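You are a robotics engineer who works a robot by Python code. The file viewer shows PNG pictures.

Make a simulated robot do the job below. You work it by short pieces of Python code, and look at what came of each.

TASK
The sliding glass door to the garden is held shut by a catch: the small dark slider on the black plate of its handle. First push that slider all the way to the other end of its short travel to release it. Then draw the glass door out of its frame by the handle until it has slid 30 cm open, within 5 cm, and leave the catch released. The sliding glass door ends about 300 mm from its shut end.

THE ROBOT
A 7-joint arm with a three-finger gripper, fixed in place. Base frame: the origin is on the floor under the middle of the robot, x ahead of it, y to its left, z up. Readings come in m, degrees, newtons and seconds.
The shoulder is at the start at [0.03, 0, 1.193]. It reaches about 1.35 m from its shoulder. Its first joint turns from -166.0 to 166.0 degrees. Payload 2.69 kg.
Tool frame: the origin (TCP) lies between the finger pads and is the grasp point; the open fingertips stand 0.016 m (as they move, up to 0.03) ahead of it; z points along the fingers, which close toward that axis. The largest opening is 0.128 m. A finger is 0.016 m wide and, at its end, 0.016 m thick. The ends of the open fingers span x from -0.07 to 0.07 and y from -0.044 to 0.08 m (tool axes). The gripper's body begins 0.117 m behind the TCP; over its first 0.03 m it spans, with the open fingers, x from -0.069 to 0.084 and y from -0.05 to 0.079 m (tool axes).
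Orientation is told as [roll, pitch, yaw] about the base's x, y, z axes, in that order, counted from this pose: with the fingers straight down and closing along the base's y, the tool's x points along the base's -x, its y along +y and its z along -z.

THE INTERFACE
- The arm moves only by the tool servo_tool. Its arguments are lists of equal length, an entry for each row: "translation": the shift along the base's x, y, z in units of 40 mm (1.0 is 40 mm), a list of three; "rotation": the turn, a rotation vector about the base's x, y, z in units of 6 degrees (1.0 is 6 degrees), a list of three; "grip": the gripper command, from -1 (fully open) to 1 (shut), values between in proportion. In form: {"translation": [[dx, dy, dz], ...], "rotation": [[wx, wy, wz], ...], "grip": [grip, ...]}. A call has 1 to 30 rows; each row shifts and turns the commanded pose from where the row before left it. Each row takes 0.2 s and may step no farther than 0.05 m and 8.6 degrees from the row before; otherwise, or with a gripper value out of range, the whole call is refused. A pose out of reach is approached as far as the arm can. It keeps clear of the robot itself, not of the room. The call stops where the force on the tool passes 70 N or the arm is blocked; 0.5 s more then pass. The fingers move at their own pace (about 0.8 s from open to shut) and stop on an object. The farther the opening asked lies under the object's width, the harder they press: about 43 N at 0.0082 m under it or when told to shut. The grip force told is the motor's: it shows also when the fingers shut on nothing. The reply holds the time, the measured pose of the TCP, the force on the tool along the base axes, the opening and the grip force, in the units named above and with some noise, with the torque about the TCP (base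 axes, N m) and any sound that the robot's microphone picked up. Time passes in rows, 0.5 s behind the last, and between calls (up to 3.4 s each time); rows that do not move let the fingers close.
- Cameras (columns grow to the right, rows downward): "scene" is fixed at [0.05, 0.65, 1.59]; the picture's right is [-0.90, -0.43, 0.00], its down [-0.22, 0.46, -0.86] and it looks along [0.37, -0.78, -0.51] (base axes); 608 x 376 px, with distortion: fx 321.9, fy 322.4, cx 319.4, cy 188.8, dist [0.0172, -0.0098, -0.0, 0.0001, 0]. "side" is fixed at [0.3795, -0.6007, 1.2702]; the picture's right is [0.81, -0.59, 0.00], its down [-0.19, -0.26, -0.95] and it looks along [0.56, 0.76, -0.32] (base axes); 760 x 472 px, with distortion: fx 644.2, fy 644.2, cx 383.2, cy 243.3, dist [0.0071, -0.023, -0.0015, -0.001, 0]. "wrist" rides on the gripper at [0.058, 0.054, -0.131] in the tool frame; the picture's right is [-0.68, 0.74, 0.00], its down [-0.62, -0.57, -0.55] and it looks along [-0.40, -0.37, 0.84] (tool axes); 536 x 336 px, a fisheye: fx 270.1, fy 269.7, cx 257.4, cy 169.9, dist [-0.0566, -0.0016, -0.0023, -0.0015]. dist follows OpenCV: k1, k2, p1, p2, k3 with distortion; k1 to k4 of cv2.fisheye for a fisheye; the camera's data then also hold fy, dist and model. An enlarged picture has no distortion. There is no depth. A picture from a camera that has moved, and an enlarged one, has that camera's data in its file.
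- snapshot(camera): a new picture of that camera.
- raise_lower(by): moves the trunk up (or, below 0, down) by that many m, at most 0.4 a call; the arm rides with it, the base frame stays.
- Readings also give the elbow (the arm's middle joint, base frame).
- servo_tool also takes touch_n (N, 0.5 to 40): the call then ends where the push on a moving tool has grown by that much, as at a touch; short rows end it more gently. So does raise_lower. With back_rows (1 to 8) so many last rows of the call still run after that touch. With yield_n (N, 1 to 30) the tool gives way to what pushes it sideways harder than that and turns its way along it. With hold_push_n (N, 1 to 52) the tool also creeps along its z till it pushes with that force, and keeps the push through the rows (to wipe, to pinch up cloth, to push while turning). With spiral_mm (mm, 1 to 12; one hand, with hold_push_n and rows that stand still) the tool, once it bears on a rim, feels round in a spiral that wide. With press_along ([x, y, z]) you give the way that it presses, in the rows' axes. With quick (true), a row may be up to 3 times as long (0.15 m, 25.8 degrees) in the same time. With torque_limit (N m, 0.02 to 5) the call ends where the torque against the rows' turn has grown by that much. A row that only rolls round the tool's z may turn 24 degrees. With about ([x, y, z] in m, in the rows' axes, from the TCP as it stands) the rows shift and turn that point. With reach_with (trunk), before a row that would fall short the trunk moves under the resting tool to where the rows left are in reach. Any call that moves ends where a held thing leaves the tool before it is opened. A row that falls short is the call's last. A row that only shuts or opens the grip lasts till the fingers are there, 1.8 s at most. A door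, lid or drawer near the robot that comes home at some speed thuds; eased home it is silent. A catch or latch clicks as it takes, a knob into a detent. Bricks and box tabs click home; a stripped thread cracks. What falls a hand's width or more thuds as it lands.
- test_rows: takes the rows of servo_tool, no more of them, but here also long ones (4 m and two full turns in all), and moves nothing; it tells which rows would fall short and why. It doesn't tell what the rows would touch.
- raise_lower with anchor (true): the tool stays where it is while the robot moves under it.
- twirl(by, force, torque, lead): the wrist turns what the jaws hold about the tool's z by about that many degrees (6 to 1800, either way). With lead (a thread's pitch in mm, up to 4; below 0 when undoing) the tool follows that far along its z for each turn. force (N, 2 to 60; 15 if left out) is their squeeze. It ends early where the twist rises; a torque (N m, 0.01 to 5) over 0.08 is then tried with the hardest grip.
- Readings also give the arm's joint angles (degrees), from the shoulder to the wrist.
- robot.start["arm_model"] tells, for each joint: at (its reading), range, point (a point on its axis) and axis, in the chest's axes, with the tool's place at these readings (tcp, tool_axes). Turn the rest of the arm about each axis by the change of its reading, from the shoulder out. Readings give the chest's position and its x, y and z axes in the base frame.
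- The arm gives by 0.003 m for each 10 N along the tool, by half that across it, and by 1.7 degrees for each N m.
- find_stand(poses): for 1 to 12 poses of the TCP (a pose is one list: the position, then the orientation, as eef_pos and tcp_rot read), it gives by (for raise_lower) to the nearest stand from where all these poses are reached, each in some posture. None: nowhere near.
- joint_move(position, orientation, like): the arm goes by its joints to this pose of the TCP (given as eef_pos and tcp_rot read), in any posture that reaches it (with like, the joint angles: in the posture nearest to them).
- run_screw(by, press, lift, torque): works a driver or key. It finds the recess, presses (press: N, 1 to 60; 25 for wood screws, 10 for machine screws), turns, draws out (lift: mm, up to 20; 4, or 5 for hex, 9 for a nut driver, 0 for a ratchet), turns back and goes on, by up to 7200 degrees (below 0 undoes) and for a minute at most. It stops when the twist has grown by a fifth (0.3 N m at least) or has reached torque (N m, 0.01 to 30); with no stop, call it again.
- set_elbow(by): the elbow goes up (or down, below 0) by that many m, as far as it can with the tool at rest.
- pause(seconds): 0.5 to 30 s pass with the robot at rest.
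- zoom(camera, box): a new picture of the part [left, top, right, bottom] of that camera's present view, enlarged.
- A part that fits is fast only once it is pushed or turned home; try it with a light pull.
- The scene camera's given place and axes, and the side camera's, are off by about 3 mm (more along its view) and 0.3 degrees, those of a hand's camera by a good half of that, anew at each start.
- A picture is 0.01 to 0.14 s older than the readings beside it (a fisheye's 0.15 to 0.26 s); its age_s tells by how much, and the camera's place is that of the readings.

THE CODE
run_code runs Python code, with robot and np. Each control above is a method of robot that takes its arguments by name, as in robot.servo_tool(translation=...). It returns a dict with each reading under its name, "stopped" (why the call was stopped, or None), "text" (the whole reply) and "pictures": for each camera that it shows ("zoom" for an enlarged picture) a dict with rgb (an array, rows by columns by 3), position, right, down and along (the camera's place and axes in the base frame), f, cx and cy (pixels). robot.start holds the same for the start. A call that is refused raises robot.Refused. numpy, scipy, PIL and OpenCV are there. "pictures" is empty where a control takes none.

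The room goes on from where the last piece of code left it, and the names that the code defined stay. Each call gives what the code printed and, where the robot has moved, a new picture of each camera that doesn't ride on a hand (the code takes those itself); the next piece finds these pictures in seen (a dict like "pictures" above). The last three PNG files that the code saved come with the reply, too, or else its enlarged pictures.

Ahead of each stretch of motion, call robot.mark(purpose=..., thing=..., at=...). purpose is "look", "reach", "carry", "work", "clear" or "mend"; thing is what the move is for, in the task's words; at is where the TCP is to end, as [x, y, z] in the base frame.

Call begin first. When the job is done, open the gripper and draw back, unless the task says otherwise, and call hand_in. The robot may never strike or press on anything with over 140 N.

Request:
begin()

```text
The code runs in /workdir/runs/start0.
time: 0.0
eef_pos: [0.6687, -0.1893, 1.0825]
tcp_rot: [0.0, 0.0, -0.1]
contact_force: [-0.2, 0.4, -0.6]
moment: [0.0, -0.05, -0.02]
grip_width: 0.1284
grasp_force: 0.0
joint angles: [16.5, 6.2, 34.1, 88.8, 0.0, 51.0, -16.5]
elbow: [0.2634, -0.0679, 1.6513]
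trunk travel left (down, up): [-0.14, 0.21]
chest position: [0.0003, 0.0006, 1.1936]
chest axes: [[1.0, 0.0, -0.0001], [0.0, 1.0, 0.0], [0.0001, 0.0, 1.0]]
at 0 s; pictures: scene, side
```

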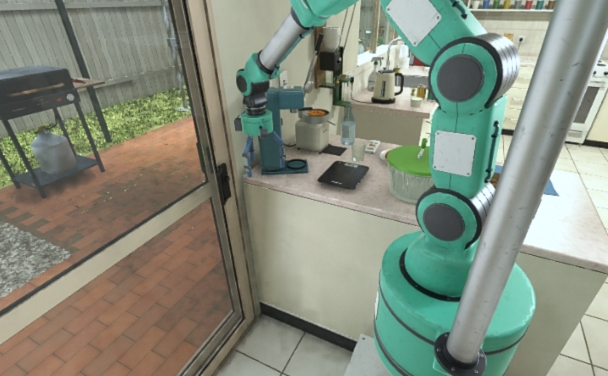

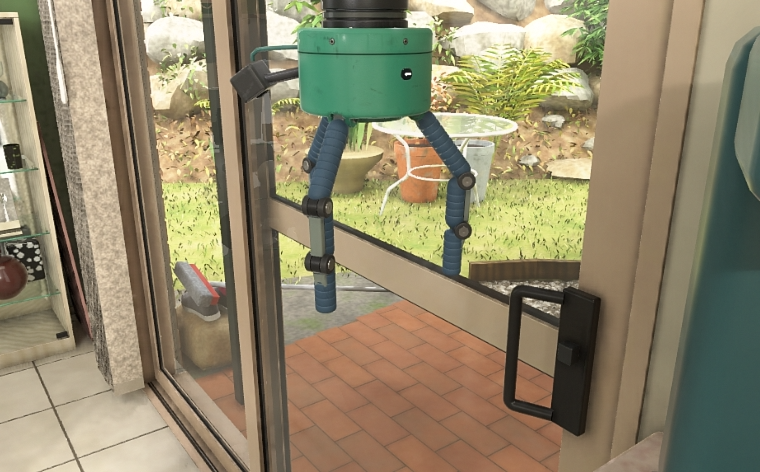

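```python
from PIL import Image
import cv2
print(robot.start.keys())
print(robot.start['arm_model'])
z1=robot.zoom(camera='side',box=[470,260,660,450])
z2=robot.zoom(camera='scene',box=[185,145,265,225])
w=robot.snapshot(camera='wrist')
for n,z in (('a',z1),('b',z2)):
    p=z['pictures']['zoom']; print({k:v for k,v in p.items() if k!='rgb'},p['rgb'].shape)
    Image.fromarray(p['rgb']).save(n+'.png')
p=w['pictures']['wrist'];print({k:v for k,v in p.items() if k!='rgb'},p['rgb'].shape)
Image.fromarray(p['rgb']).save('c.png')
```

```text
dict_keys(['stopped', 'text', 'time', 'eef_pos', 'tcp_rot', 'contact_force', 'moment', 'grip_width', 'grasp_force', 'joint angles', 'elbow', 'trunk travel left (down, up)', 'chest position', 'chest axes', 'pictures', 'arm_model'])
{'at': [16.52, 6.19, 34.06, 88.79, 0.0, 50.96, -16.52], 'range': [[-164.0, 164.0], [-84.0, 118.0], [-26.0, 95.0], [2.0, 147.0], [-164.0, 164.0], [-115.0, 115.0], [-172.0, 172.0]], 'point': [[0.0299, 0.0, -0.1777], [0.0299, 0.0, 0.0003], [0.0584, -0.0084, 0.2743], [0.262, -0.0688, 0.4556], [0.4104, -0.1128, 0.3879], [0.668, -0.1892, 0.17], [0.668, -0.1892, 0.1]], 'axis': [[0.0001, 0.0, -1.0], [0.2843, 0.9587, 0.0], [0.2843, 0.9587, 0.0], [0.2843, 0.9587, 0.0], [0.7446, -0.2208, -0.6299], [0.2842, 0.9588, 0.0], [0.0, 0.0, -1.0]], 'slides': [False, False, False, False, False, False, False], 'tcp': [0.6681, -0.1892, -0.11], 'tool_axes': [[-1.0, 0.0, 0.0], [0.0, 1.0, 0.0], [0.0, 0.0, -1.0]]}
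{'position': array([ 0.3795, -0.6007,  1.2702]), 'right': array([ 0.8061, -0.5918,  0.    ]), 'down': array([-0.1902, -0.2591, -0.9469]), 'along': array([ 0.5604,  0.7633, -0.3215]), 'f': 1597.1, 'cx': -71.6, 'cy': -41.5, 'age_s': 0.096} (473, 760, 3)
{'position': array([0.05, 0.65, 1.59]), 'right': array([-0.9047, -0.426 ,  0.    ]), 'down': array([-0.2175,  0.4618, -0.8599]), 'along': array([ 0.3663, -0.778 , -0.5105]), 'f': 1523.0, 'cx': 749.6, 'cy': 206.6, 'age_s': 0.08} (378, 608, 3)
{'position': array([ 0.6083, -0.1346,  1.2139]), 'right': array([ 0.6765,  0.7364, -0.0015]), 'down': array([ 0.6165, -0.5652,  0.5482]), 'along': array([ 0.4028, -0.3718, -0.8363]), 'f': 270.1, 'cx': 257.4, 'cy': 169.9, 'fy': 269.7, 'dist': array([-0.0566, -0.0016, -0.0023, -0.0015]), 'model': 'fisheye', 'age_s': 0.206} (336, 536, 3)
at 0 s; pictures: a.png, b.png, c.png
```

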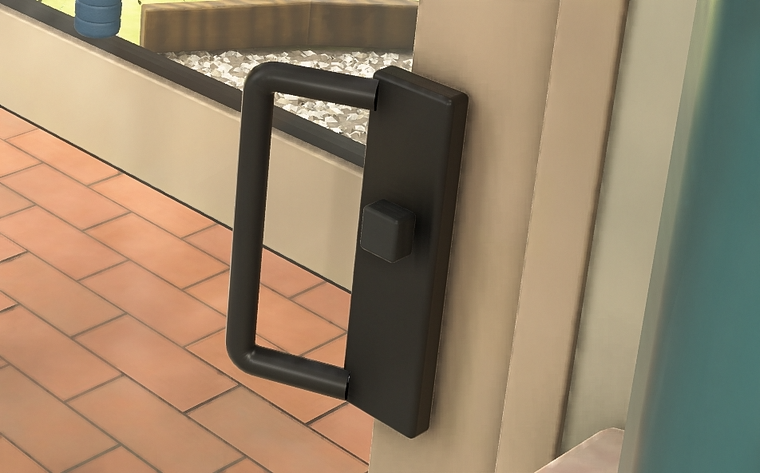

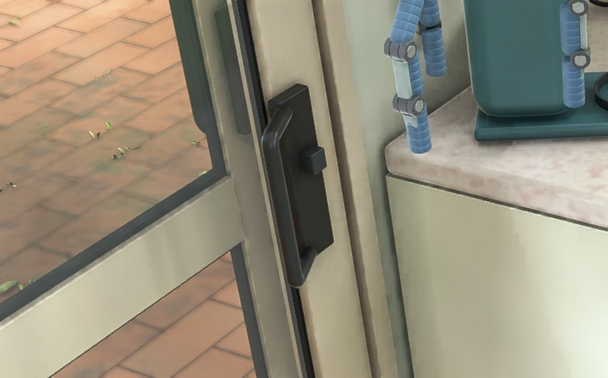

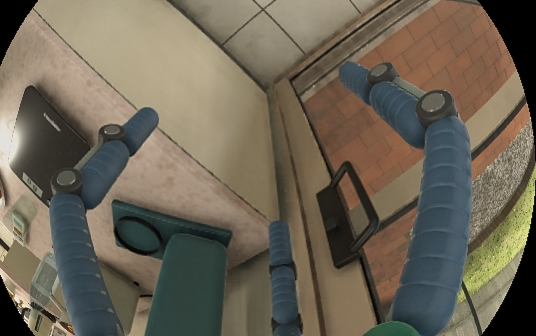

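```python
def getzoom(cam,box,name,gamma=0.6,scale=1):
    z=robot.zoom(camera=cam,box=box); p=z['pictures']['zoom']
    im=(255*(p['rgb']/255.)**gamma).astype(np.uint8)
    if scale!=1: im=cv2.resize(im,None,fx=scale,fy=scale,interpolation=cv2.INTER_CUBIC)
    Image.fromarray(im).save(name)
    print({k:v for k,v in p.items() if k!='rgb'},p['rgb'].shape)
    return p
S1=getzoom('side',[495,275,625,445],'a.png',scale=2)
C1=getzoom('scene',[195,155,255,215],'b.png',scale=2)
W1=getzoom('wrist',[300,150,400,280],'c.png',scale=2)
```

```text
{'position': array([ 0.3795, -0.6007,  1.2702]), 'right': array([ 0.8061, -0.5918,  0.    ]), 'down': array([-0.1902, -0.2591, -0.9469]), 'along': array([ 0.5604,  0.7633, -0.3215]), 'f': 1786.2, 'cx': -111.1, 'cy': -88.1, 'age_s': 0.096} (473, 760, 3)
{'position': array([0.05, 0.65, 1.59]), 'right': array([-0.9047, -0.426 ,  0.    ]), 'down': array([-0.2175,  0.4618, -0.8599]), 'along': array([ 0.3663, -0.778 , -0.5105]), 'f': 2033.4, 'cx': 899.0, 'cy': 212.6, 'age_s': 0.08} (378, 608, 3)
{'position': array([ 0.6083, -0.1346,  1.2139]), 'right': array([ 0.6765,  0.7364, -0.0015]), 'down': array([ 0.6165, -0.5652,  0.5482]), 'along': array([ 0.4028, -0.3718, -0.8363]), 'f': 917.8, 'cx': -102.6, 'cy': 76.3, 'age_s': 0.206} (536, 536, 3)
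at 0 s; pictures: a.png, b.png, c.png
```

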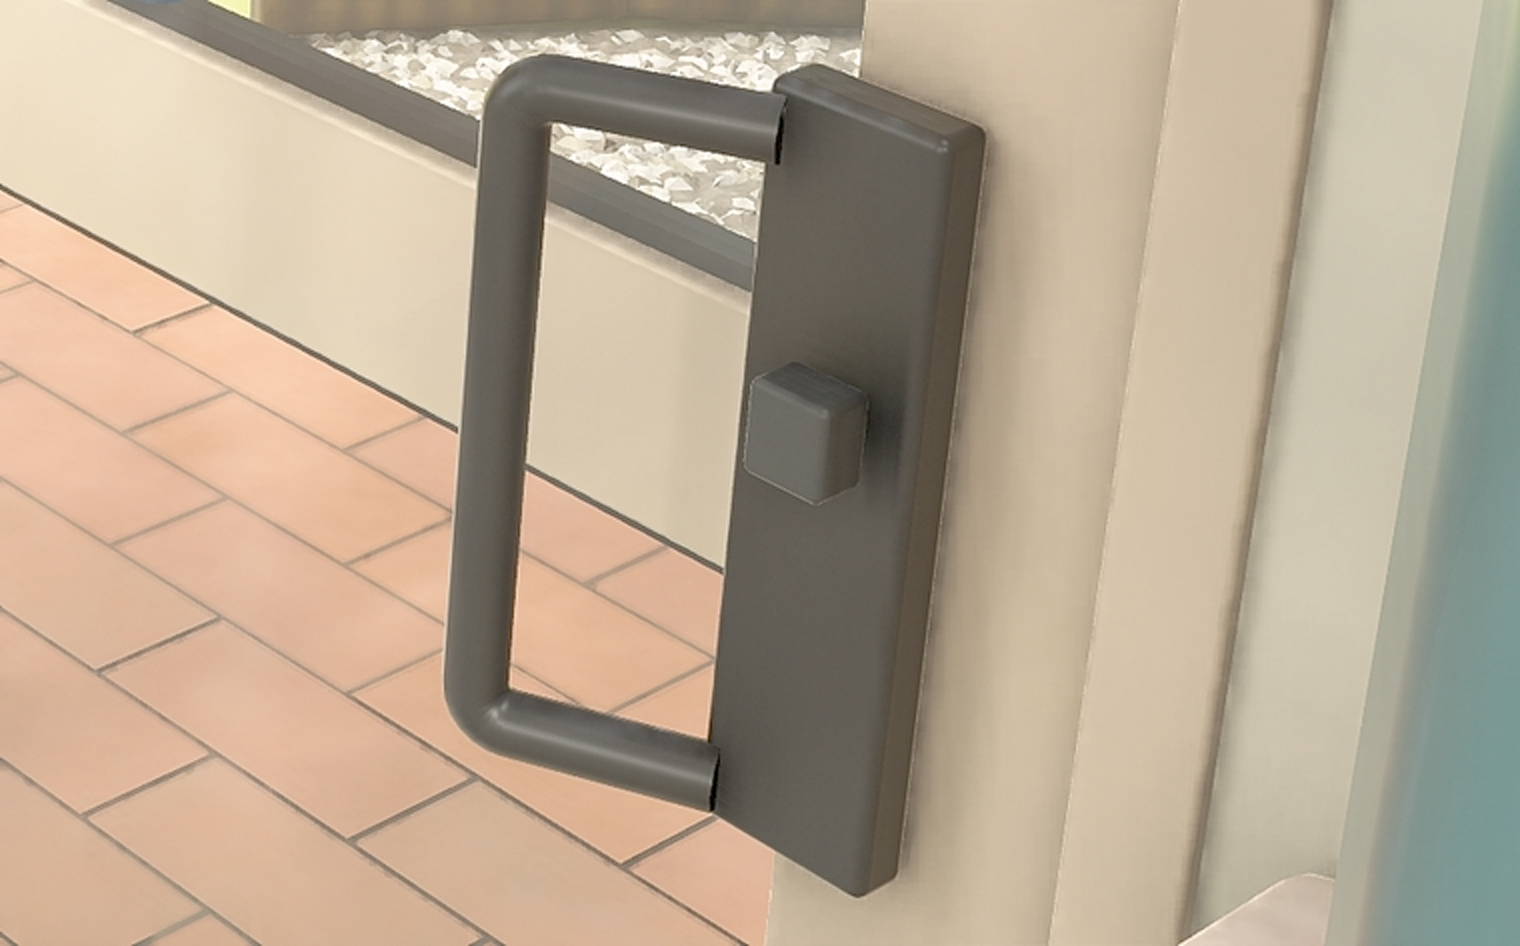

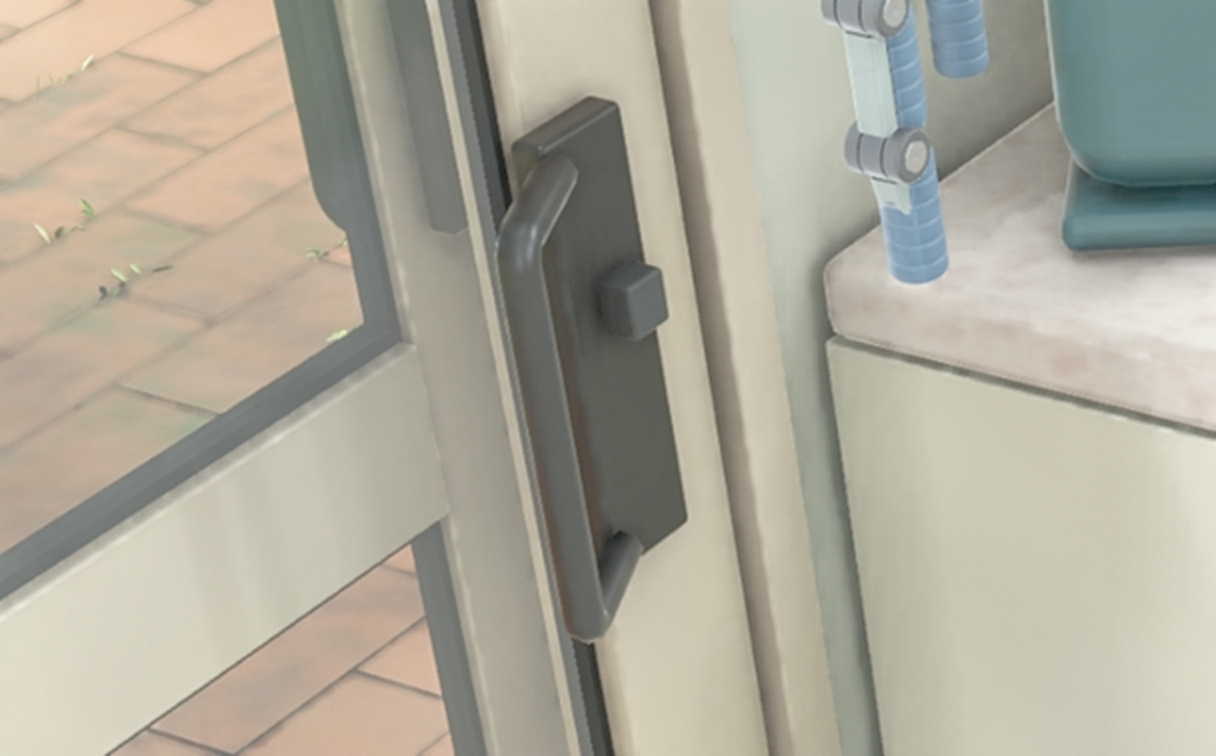

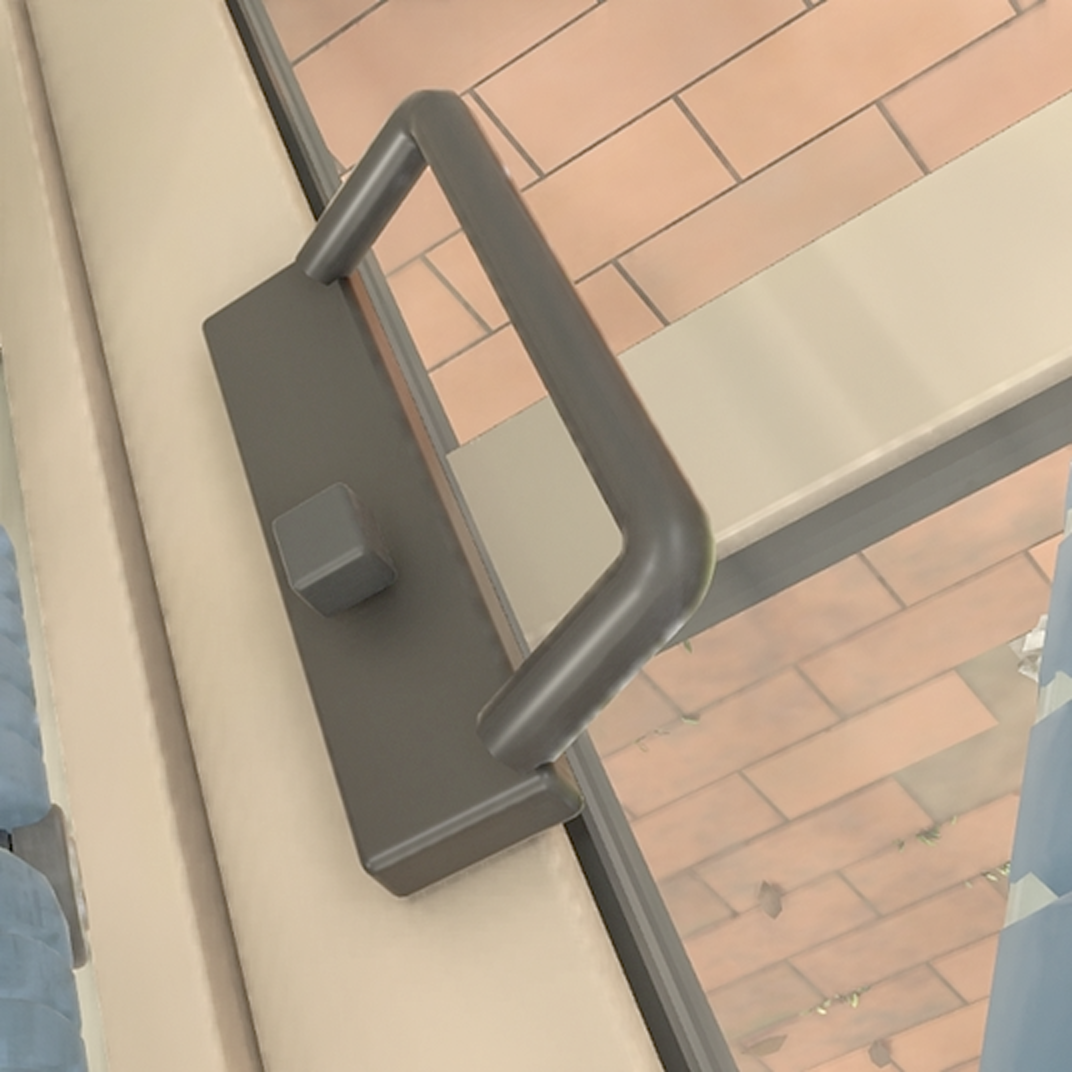

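```python
np.set_printoptions(precision=4,suppress=True)
def ray(p,uv,s=2):
    u=(uv[0]+0.5)/s-0.5; v=(uv[1]+0.5)/s-0.5
    d=p['along']+p['right']*(u-p['cx'])/p['f']+p['down']*(v-p['cy'])/p['f']
    return np.array(p['position']),d/np.linalg.norm(d)
def tri(obs):
    A=np.zeros((3,3));b=np.zeros(3);R=[]
    for o in obs:
        c,d=ray(*o);M=np.eye(3)-np.outer(d,d);A+=M;b+=M@c;R.append((c,M))
    x=np.linalg.solve(A,b)
    return x,[round(1000*np.linalg.norm(M@(x-c)),1) for c,M in R]
F={'plate T-':((945,148),(615,106),(368,868)),
'plate T+':((778,84),(530,155),(543,775)),
'plate B-':((858,895),(687,518),(204,326)),
'plate back T-':((985,130),(592,97),(400,896)),
'plate back T+':((815,65),(514,146),(583,810)),
'sl T-':((828,415),(659,269),(297,586)),
'sl T+':((752,380),(630,288),(364,548)),
'sl B-':((818,503),(666,317),(274,521)),
'sl B+':((745,466),(637,339),(343,484)),
'sl back T-':((868,397),(632,261),(328,615)),
'sl back T+':((795,361),(602,279),(397,577)),
'bar top':((520,92),(520,240),(668,548)),
'bar bot':((480,715),(585,622),(432,115))}
P={}
for k,(s,c,w) in F.items():
    x,e=tri([(S1,s),(C1,c),(W1,w)]);x2,e2=tri([(S1,s),(W1,w)]);P[k]=x
    print(k,x,e,'|',x2,e2)
```

```text
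plate T- [ 0.8929 -0.253   1.01  ] [np.float64(0.9), np.float64(2.6), np.float64(3.4)] | [ 0.8898 -0.2539  1.0105] [np.float64(1.7), np.float64(1.7)]
plate T+ [ 0.8944 -0.2158  1.0089] [np.float64(1.5), np.float64(4.0), np.float64(4.9)] | [ 0.8886 -0.2178  1.0106] [np.float64(2.0), np.float64(2.0)]
plate B- [ 0.8914 -0.2533  0.8547] [np.float64(0.6), np.float64(2.4), np.float64(2.9)] | [ 0.8887 -0.2543  0.856 ] [np.float64(1.3), np.float64(1.3)]
plate back T- [ 0.9031 -0.2535  1.0107] [np.float64(1.2), np.float64(2.3), np.float64(3.4)] | [ 0.9007 -0.2541  1.0109] [np.float64(2.1), np.float64(2.1)]
plate back T+ [ 0.9032 -0.2161  1.0106] [np.float64(1.3), np.float64(2.0), np.float64(3.1)] | [ 0.9003 -0.2171  1.0114] [np.float64(1.9), np.float64(1.9)]
sl T- [ 0.8781 -0.2446  0.9579] [np.float64(0.9), np.float64(2.5), np.float64(3.3)] | [ 0.8757 -0.2453  0.9584] [np.float64(1.8), np.float64(1.8)]
sl T+ [ 0.8766 -0.2285  0.959 ] [np.float64(0.5), np.float64(2.5), np.float64(3.0)] | [ 0.8743 -0.2293  0.9594] [np.float64(1.6), np.float64(1.6)]
sl B- [ 0.8779 -0.2447  0.94  ] [np.float64(0.8), np.float64(2.9), np.float64(3.6)] | [ 0.8749 -0.2457  0.9408] [np.float64(1.8), np.float64(1.8)]
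sl B+ [ 0.8772 -0.2283  0.9406] [np.float64(0.8), np.float64(2.2), np.float64(2.9)] | [ 0.8748 -0.2292  0.9413] [np.float64(1.6), np.float64(1.6)]
sl back T- [ 0.8892 -0.2447  0.9581] [np.float64(1.0), np.float64(2.5), np.float64(3.4)] | [ 0.8869 -0.2455  0.9584] [np.float64(2.0), np.float64(2.0)]
sl back T+ [ 0.8882 -0.2286  0.9593] [np.float64(0.9), np.float64(2.6), np.float64(3.4)] | [ 0.8863 -0.2292  0.9592] [np.float64(2.0), np.float64(2.0)]
bar top [ 0.8673 -0.1765  1.002 ] [np.float64(0.3), np.float64(4.2), np.float64(4.2)] | [ 0.8641 -0.1776  1.0016] [np.float64(1.8), np.float64(1.8)]
bar bot [ 0.8692 -0.1765  0.8638] [np.float64(0.5), np.float64(3.0), np.float64(2.9)] | [ 0.866  -0.1779  0.8652] [np.float64(0.8), np.float64(0.8)]
at 0 s; pictures: none, as the robot has not moved
```

```python
C2=getzoom('scene',[170,70,370,250],'a.png',gamma=0.9,scale=2)
C3=getzoom('scene',[0,130,300,376],'b.png',gamma=0.9,scale=2)
W2=getzoom('wrist',[120,40,420,330],'c.png',gamma=0.9,scale=2)
```

```text
{'position': array([0.05, 0.65, 1.59]), 'right': array([-0.9047, -0.426 ,  0.    ]), 'down': array([-0.2175,  0.4618, -0.8599]), 'along': array([ 0.3663, -0.778 , -0.5105]), 'f': 677.8, 'cx': 407.4, 'cy': 248.9, 'age_s': 0.08} (378, 608, 3)
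{'position': array([0.05, 0.65, 1.59]), 'right': array([-0.9047, -0.426 ,  0.    ]), 'down': array([-0.2175,  0.4618, -0.8599]), 'along': array([ 0.3663, -0.778 , -0.5105]), 'f': 496.8, 'cx': 493.7, 'cy': 90.5, 'age_s': 0.08} (378, 608, 3)
{'position': array([ 0.6083, -0.1346,  1.2139]), 'right': array([ 0.6765,  0.7364, -0.0015]), 'down': array([ 0.6165, -0.5652,  0.5482]), 'along': array([ 0.4028, -0.3718, -0.8363]), 'f': 342.9, 'cx': 236.0, 'cy': 230.6, 'age_s': 0.206} (536, 536, 3)
at 0 s; pictures: a.png, b.png, c.png
```

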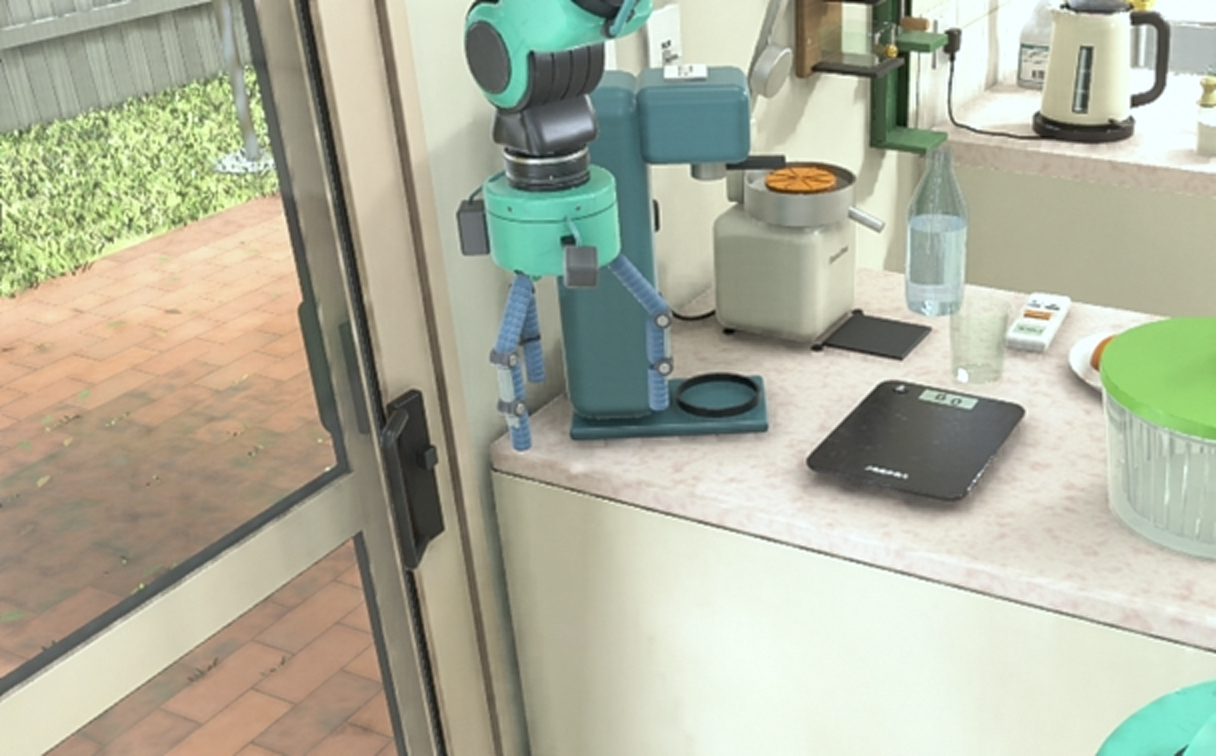

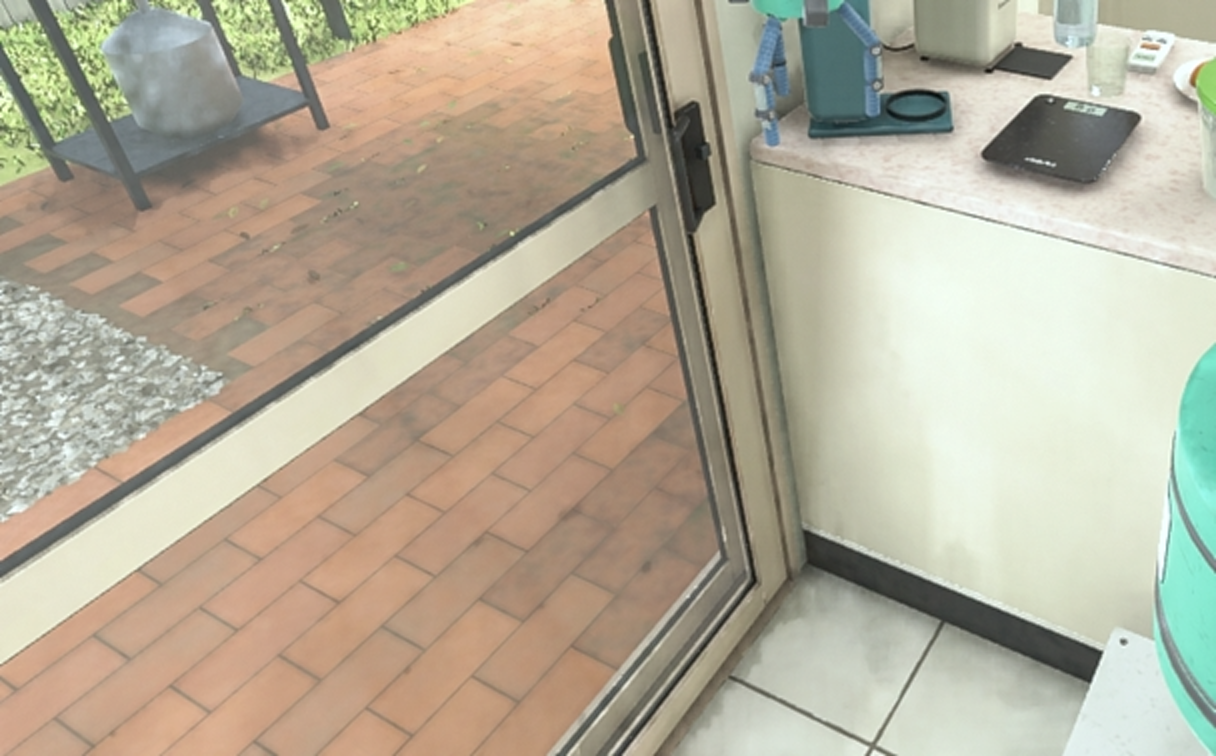

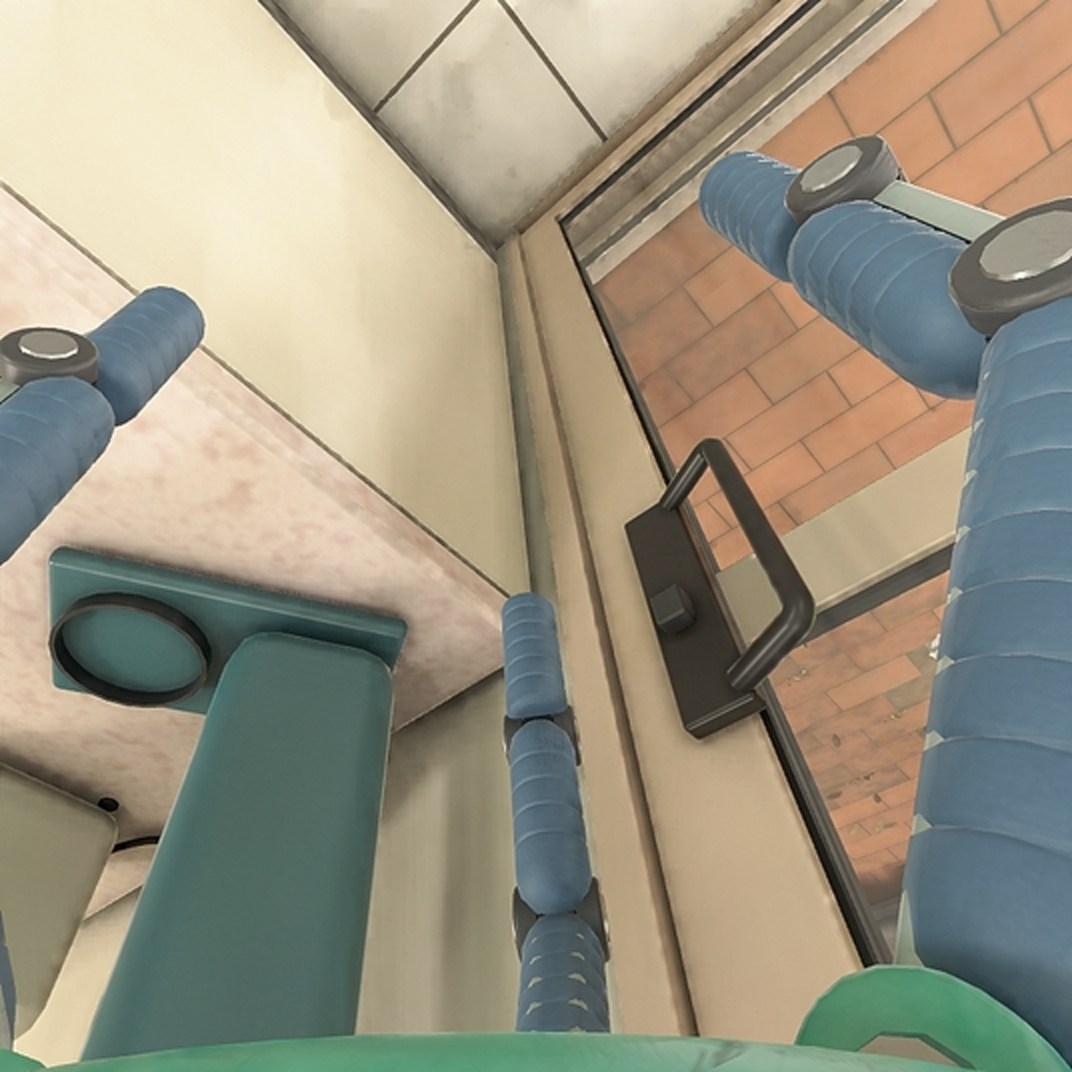

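```python
def onplane(p,uv,ax,val,s=2):
    c,d=ray(p,uv,s);return c+d*(val-c[ax])/d[ax]
print('machine base corner',tri([(C2,(572,432)),(W2,(406,622))]))
print('machine base corner2',tri([(C2,(767,425)),(W2,(52,552))]))
print('counter edge',[onplane(C2,uv,2,0.9) for uv in [(492,445),(1216,620)]])
print('floor line',[onplane(C3,uv,2,0.0) for uv in [(795,578),(730,677),(668,756)]])
print('skirting',[onplane(C3,uv,2,0.0) for uv in [(808,563),(1090,683)]])
print('glass corner',tri([(C3,(755,582)),(W2,(556,217))]))
print('glass lower edge',[onplane(C3,uv,2,0.09) for uv in [(755,582),(615,756)]])
print('rail',tri([(C1,(413,343)),(W1,(552,690))]), tri([(C1,(447,515)),(W1,(447,455))]))
print('rail',[onplane(C3,uv,2,0.82) for uv in [(655,204),(0,664)]])
S2=getzoom('side',[535,320,605,390],'a.png',gamma=0.5,scale=2)
W3=getzoom('wrist',[312,198,362,248],'b.png',gamma=0.5,scale=2)
S3=getzoom('side',[220,0,500,330],'c.png',gamma=0.8,scale=2)
```

```text
machine base corner (array([ 0.7972, -0.3569,  0.9391]), [np.float64(2.2), np.float64(2.2)])
machine base corner2 (array([ 0.6338, -0.47  ,  0.9296]), [np.float64(0.7), np.float64(0.7)])
counter edge [array([ 0.9049, -0.3554,  0.9   ]), array([ 0.1432, -0.3626,  0.9   ])]
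floor line [array([ 0.8978, -0.3018,  0.    ]), array([ 0.8839, -0.0899,  0.    ]), array([0.8891, 0.0601, 0.    ])]
skirting [array([ 0.8947, -0.3402,  0.    ]), array([ 0.3253, -0.341 ,  0.    ])]
glass corner (array([ 0.9059, -0.2188,  0.0823]), [np.float64(7.8), np.float64(7.8)])
glass lower edge [array([ 0.9087, -0.211 ,  0.09  ]), array([0.9135, 0.1274, 0.09  ])]
rail (array([ 0.9918, -0.2392,  0.9094]), [np.float64(2.7), np.float64(2.7)]) (array([ 0.985 , -0.2365,  0.8394]), [np.float64(2.5), np.float64(2.5)])
rail [array([ 1.0154, -0.2578,  0.82  ]), array([1.0126, 0.542 , 0.82  ])]
{'position': array([ 0.3795, -0.6007,  1.2702]), 'right': array([ 0.8061, -0.5918,  0.    ]), 'down': array([-0.1902, -0.2591, -0.9469]), 'along': array([ 0.5604,  0.7633, -0.3215]), 'f': 4337.6, 'cx': -879.3, 'cy': -517.1, 'age_s': 0.096} (473, 760, 3)
{'position': array([ 0.6083, -0.1346,  1.2139]), 'right': array([ 0.6765,  0.7364, -0.0015]), 'down': array([ 0.6165, -0.5652,  0.5482]), 'along': array([ 0.4028, -0.3718, -0.8363]), 'f': 1999.5, 'cx': -365.5, 'cy': -157.9, 'age_s': 0.206} (536, 536, 3)
{'position': array([ 0.3795, -0.6007,  1.2702]), 'right': array([ 0.8061, -0.5918,  0.    ]), 'down': array([-0.1902, -0.2591, -0.9469]), 'along': array([ 0.5604,  0.7633, -0.3215]), 'f': 923.4, 'cx': 412.9, 'cy': 348.0, 'age_s': 0.096} (473, 760, 3)
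at 0 s; pictures: a.png, b.png, c.png
```

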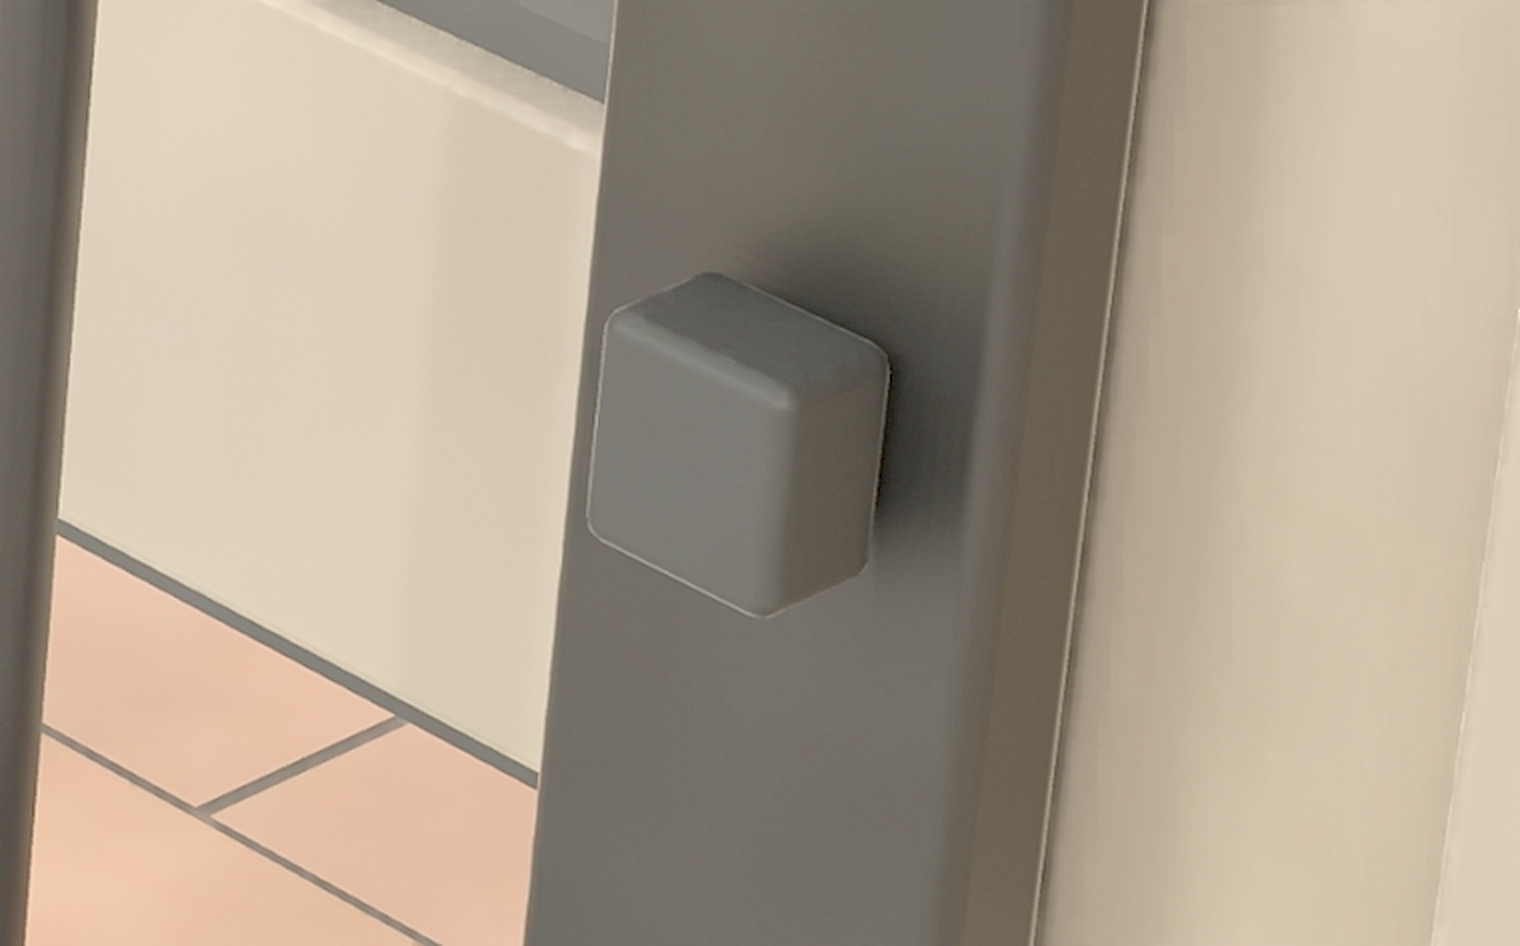

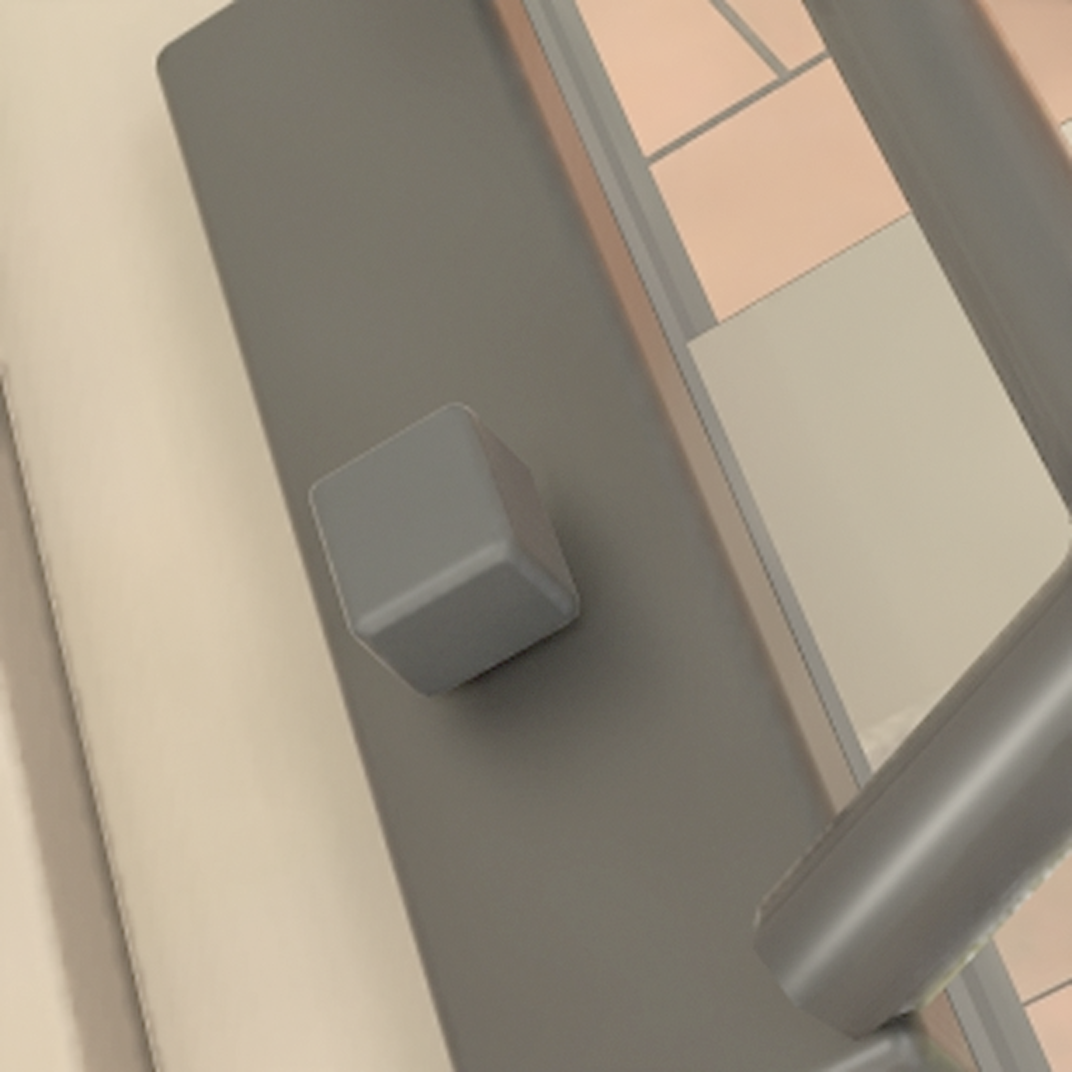

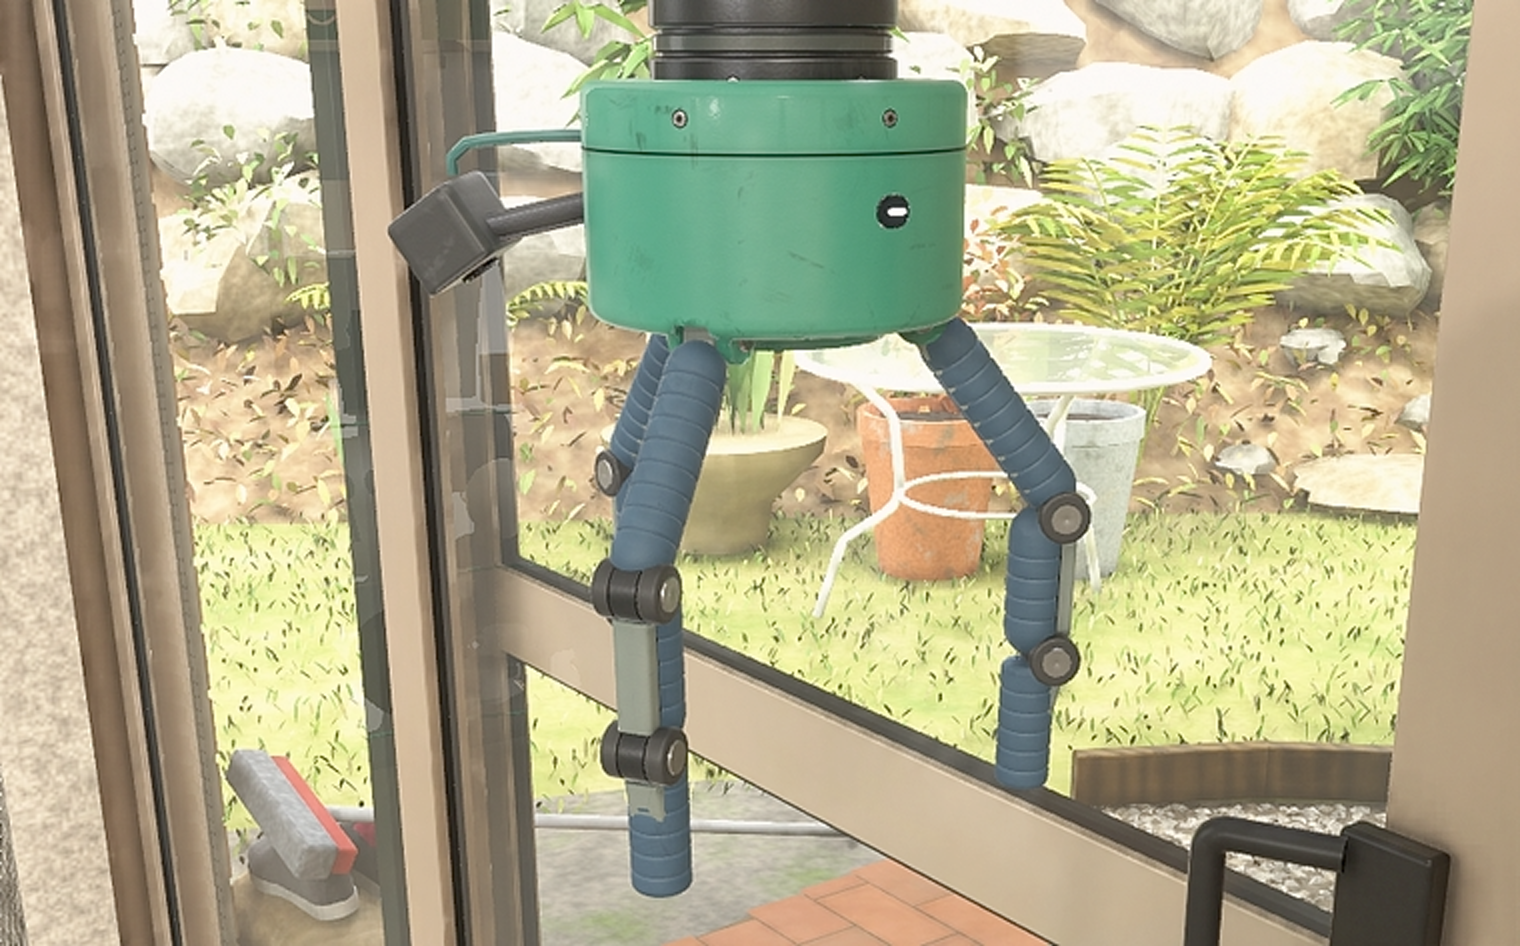

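```python
from scipy.spatial.transform import Rotation as Rot
from scipy.optimize import least_squares
AM=robot.start['arm_model'];q0=np.array(AM['at']);chest=np.array(robot.start['chest position'])
def fk(q,pts=False):
    R=np.eye(3);t=np.zeros(3);L=[]
    for i in range(7):
        p=np.array(AM['point'][i]);a=np.array(AM['axis'][i]);a=a/np.linalg.norm(a)
        L.append(R@p+t+chest)
        Ri=Rot.from_rotvec(a*np.radians(q[i]-q0[i])).as_matrix()
        t=t+R@(p-Ri@p);R=R@Ri
    out=(R@np.array(AM['tcp'])+t+chest,R@np.array(AM['tool_axes']).T)
    return out+(np.array(L),) if pts else out
R0=np.diag([-1.,1,-1])
def Rof(rpy): return Rot.from_euler('xyz',rpy,degrees=True).as_matrix()@R0
RH=Rof([0,-90,0]);print(RH)
def ik(p,R,qs):
    def f(q):
        a,b=fk(q);return np.r_[(a-p)*1000,Rot.from_matrix(b@R.T).as_rotvec()*300,(q-qs)*0.01]
    rg=np.array(AM['range']);return least_squares(f,qs,bounds=(rg[:,0],rg[:,1])).x
pre=np.array([0.825,-0.234,0.984])
q1=ik(pre,RH,np.array([22,6,40,110,-20,-60,10.]));print(q1,fk(q1,True))
for s in np.linspace(0,1,11):
    q=q0+(q1-q0)*s;p,R,L=fk(q,True);print(round(s,1),p,R[:,2],L[5],q.round(0))
```

```text
[[-0.  0.  1.]
 [ 0.  1.  0.]
 [-1.  0. -0.]]
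[ 24.5051  28.1478  45.8867  92.9436 -25.0649 -78.1679   5.4613] (array([ 0.825, -0.234,  0.984]), array([[-0.,  0.,  1.],
       [ 0.,  1., -0.],
       [-1.,  0., -0.]]), array([[ 0.0302,  0.0006,  1.0159],
       [ 0.0302,  0.0006,  1.1939],
       [ 0.1485, -0.0533,  1.4369],
       [ 0.4009, -0.1683,  1.4695],
       [ 0.4741, -0.2017,  1.3209],
       [ 0.545 , -0.234 ,  0.9839],
       [ 0.615 , -0.234 ,  0.9839]]))
0.0 [ 0.6684 -0.1886  1.0836] [ 0.  0. -1.] [ 0.6683 -0.1886  1.3636] [ 17.   6.  34.  89.   0.  51. -17.]
0.1 [ 0.7069 -0.2182  1.0457] [ 0.1437 -0.073  -0.9869] [ 0.6665 -0.1978  1.322 ] [ 17.   8.  35.  89.  -3.  38. -14.]
0.2 [ 0.7426 -0.2433  1.0153] [ 0.2871 -0.1329 -0.9487] [ 0.6621 -0.2061  1.2809] [ 18.  11.  36.  90.  -5.  25. -12.]
0.3 [ 0.7749 -0.2627  0.9919] [ 0.4271 -0.1755 -0.887 ] [ 0.6552 -0.2135  1.2402] [ 19.  13.  38.  90.  -8.  12. -10.]
0.4 [ 0.8028 -0.2755  0.9752] [ 0.5602 -0.1984 -0.8042] [ 0.6459 -0.22    1.2003] [ 20.  15.  39.  90. -10.  -1.  -8.]
0.5 [ 0.8254 -0.2815  0.9646] [ 0.6826 -0.2007 -0.7027] [ 0.6342 -0.2253  1.1613] [ 21.  17.  40.  91. -13. -14.  -6.]
0.6 [ 0.8416 -0.281   0.9595] [ 0.79   -0.1837 -0.5849] [ 0.6203 -0.2295  1.1232] [ 21.  19.  41.  91. -15. -27.  -3.]
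0.7 [ 0.8504 -0.2746  0.9595] [ 0.8787 -0.1501 -0.4532] [ 0.6043 -0.2326  1.0863] [ 22.  22.  42.  92. -18. -39.  -1.]
0.8 [ 0.8509 -0.2636  0.964 ] [ 0.945  -0.1045 -0.3101] [ 0.5863 -0.2343  1.0507] [ 23.  24.  44.  92. -20. -52.   1.]
0.9 [ 0.8426 -0.2495  0.9724] [ 0.986  -0.0523 -0.1581] [ 0.5665 -0.2348  1.0165] [ 24.  26.  45.  93. -23. -65.   3.]
1.0 [ 0.825 -0.234  0.984] [ 1. -0. -0.] [ 0.545  -0.234   0.9839] [ 25.  28.  46.  93. -25. -78.   5.]
at 0 s; pictures: none, as the robot has not moved
```

```python
def ss(s): s=np.clip(s,0,1);return s*s*(3-2*s)
def rows(poses,grips):
    T=[];W=[]
    for (p0,Ra),(p1,Rb) in zip(poses[:-1],poses[1:]):
        T.append(((p1-p0)/0.04).tolist());W.append((np.degrees(Rot.from_matrix(Rb@Ra.T).as_rotvec())/6).tolist())
    return dict(translation=T,rotation=W,grip=[float(g) for g in grips])
p0=np.array(robot.start['eef_pos'])
N=20;poses=[]
for i in range(N+1):
    s=ss(i/N);psi=-16.5*(1-ss((s-0.5)/0.5))
    R=(Rot.from_euler('z',psi,degrees=True)*Rot.from_euler('y',-90*s,degrees=True)*Rot.from_euler('z',-psi,degrees=True)).as_matrix()@R0
    poses.append((p0+(pre-p0)*s,R))
A=rows(poses,[-1+2*min(1,(i+1)/10) for i in range(N)])
print(np.linalg.norm(A['rotation'],axis=1)*6)
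q=q0.copy()
for p,R in poses[1::2]:
    q=ik(p,R,q);print(q.round(0),fk(q,True)[2][5])
print(robot.test_rows(**A)['text'])
```

```text
[0.6525 1.8675 2.9475 3.8925 4.7025 5.3775 5.9175 6.3225 6.5925 6.7275
 6.7766 6.9795 7.1194 6.9249 6.2986 5.3265 4.189  3.0323 1.8776 0.6527]
[ 17.   6.  34.  89.   0.  50. -17.] [ 0.6667 -0.1887  1.3618]
[ 17.   4.  36.  90.   0.  44. -17.] [ 0.6525 -0.1844  1.3552]
[ 17.   2.  38.  93.   0.  33. -17.] [ 0.6278 -0.177   1.3387]
[ 17.  -1.  42.  96.   0.  18. -17.] [ 0.5977 -0.1678  1.3077]
[ 17.  -3.  47.  97.  -0.  -0. -16.] [ 0.5688 -0.1591  1.2604]
[ 17.  -2.  53.  97.  -3. -20. -13.] [ 0.5466 -0.1562  1.1992]
[ 20.   2.  58.  94. -14. -39.  -3.] [ 0.5316 -0.1783  1.1316]
[ 23.   8.  61.  89. -22. -56.   5.] [ 0.5296 -0.2089  1.0673]
[ 24.  14.  63.  84. -26. -67.   8.] [ 0.5368 -0.228   1.0166]
[ 25.  17.  64.  80. -26. -72.   8.] [ 0.5439 -0.2336  0.9878]
every row is in reach
at 0 s; pictures: scene, side
```

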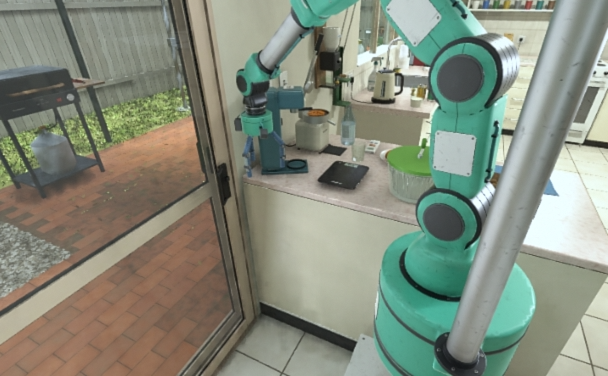

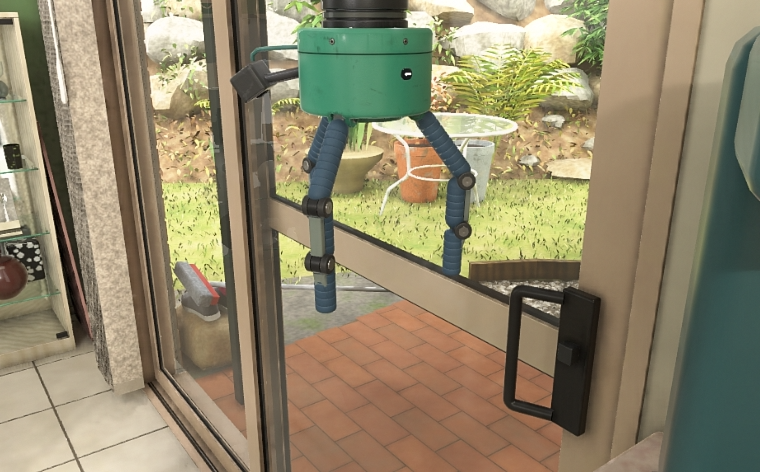

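```python
robot.mark(purpose='reach',thing='the small dark slider of the catch',at=pre.tolist())
r=robot.servo_tool(**A);print(r['text'])
cmd=pre.copy()
S4=getzoom('side',[465,275,625,445],'a.png',scale=2)
C4=getzoom('scene',[195,155,255,215],'b.png',scale=2)
W4=getzoom('wrist',[150,40,380,270],'c.png',scale=2)
```

```text
time: 4.4
eef_pos: [0.8243, -0.2348, 0.9843]
tcp_rot: [107.7, -89.8, -107.7]
contact_force: [0.4, -0.3, 0.4]
moment: [0.01, -0.03, -0.01]
grip_width: 0.0026
grasp_force: 42.8
joint angles: [24.4, 16.6, 65.3, 79.3, -25.6, -72.9, 8.2]
elbow: [0.3525, -0.1489, 1.4534]
joints allow a turn about the tool's z of: [160.0, -180.0]
trunk travel left (down, up): [-0.14, 0.21]
chest position: [0.0004, 0.0005, 1.1936]
chest axes: [[1.0, 0.0, -0.0002], [0.0, 1.0, 0.0001], [0.0002, -0.0001, 1.0]]
{'position': array([ 0.3795, -0.6007,  1.2702]), 'right': array([ 0.8061, -0.5918,  0.    ]), 'down': array([-0.1902, -0.2591, -0.9469]), 'along': array([ 0.5604,  0.7633, -0.3215]), 'f': 1786.2, 'cx': -69.4, 'cy': -88.1, 'age_s': 0.102} (473, 760, 3)
{'position': array([0.05, 0.65, 1.59]), 'right': array([-0.9047, -0.426 ,  0.    ]), 'down': array([-0.2175,  0.4618, -0.8599]), 'along': array([ 0.3663, -0.778 , -0.5105]), 'f': 2033.4, 'cx': 899.0, 'cy': 212.6, 'age_s': 0.086} (378, 608, 3)
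{'position': array([ 0.6933, -0.1791,  0.9256]), 'right': array([0.0006, 0.7345, 0.6786]), 'down': array([-0.5484, -0.5672,  0.6144]), 'along': array([ 0.8362, -0.3725,  0.4025]), 'f': 521.1, 'cx': 246.7, 'cy': 308.7, 'age_s': 0.179} (536, 536, 3)
at 4 s; pictures: scene, side, a.png, b.png, c.png
```

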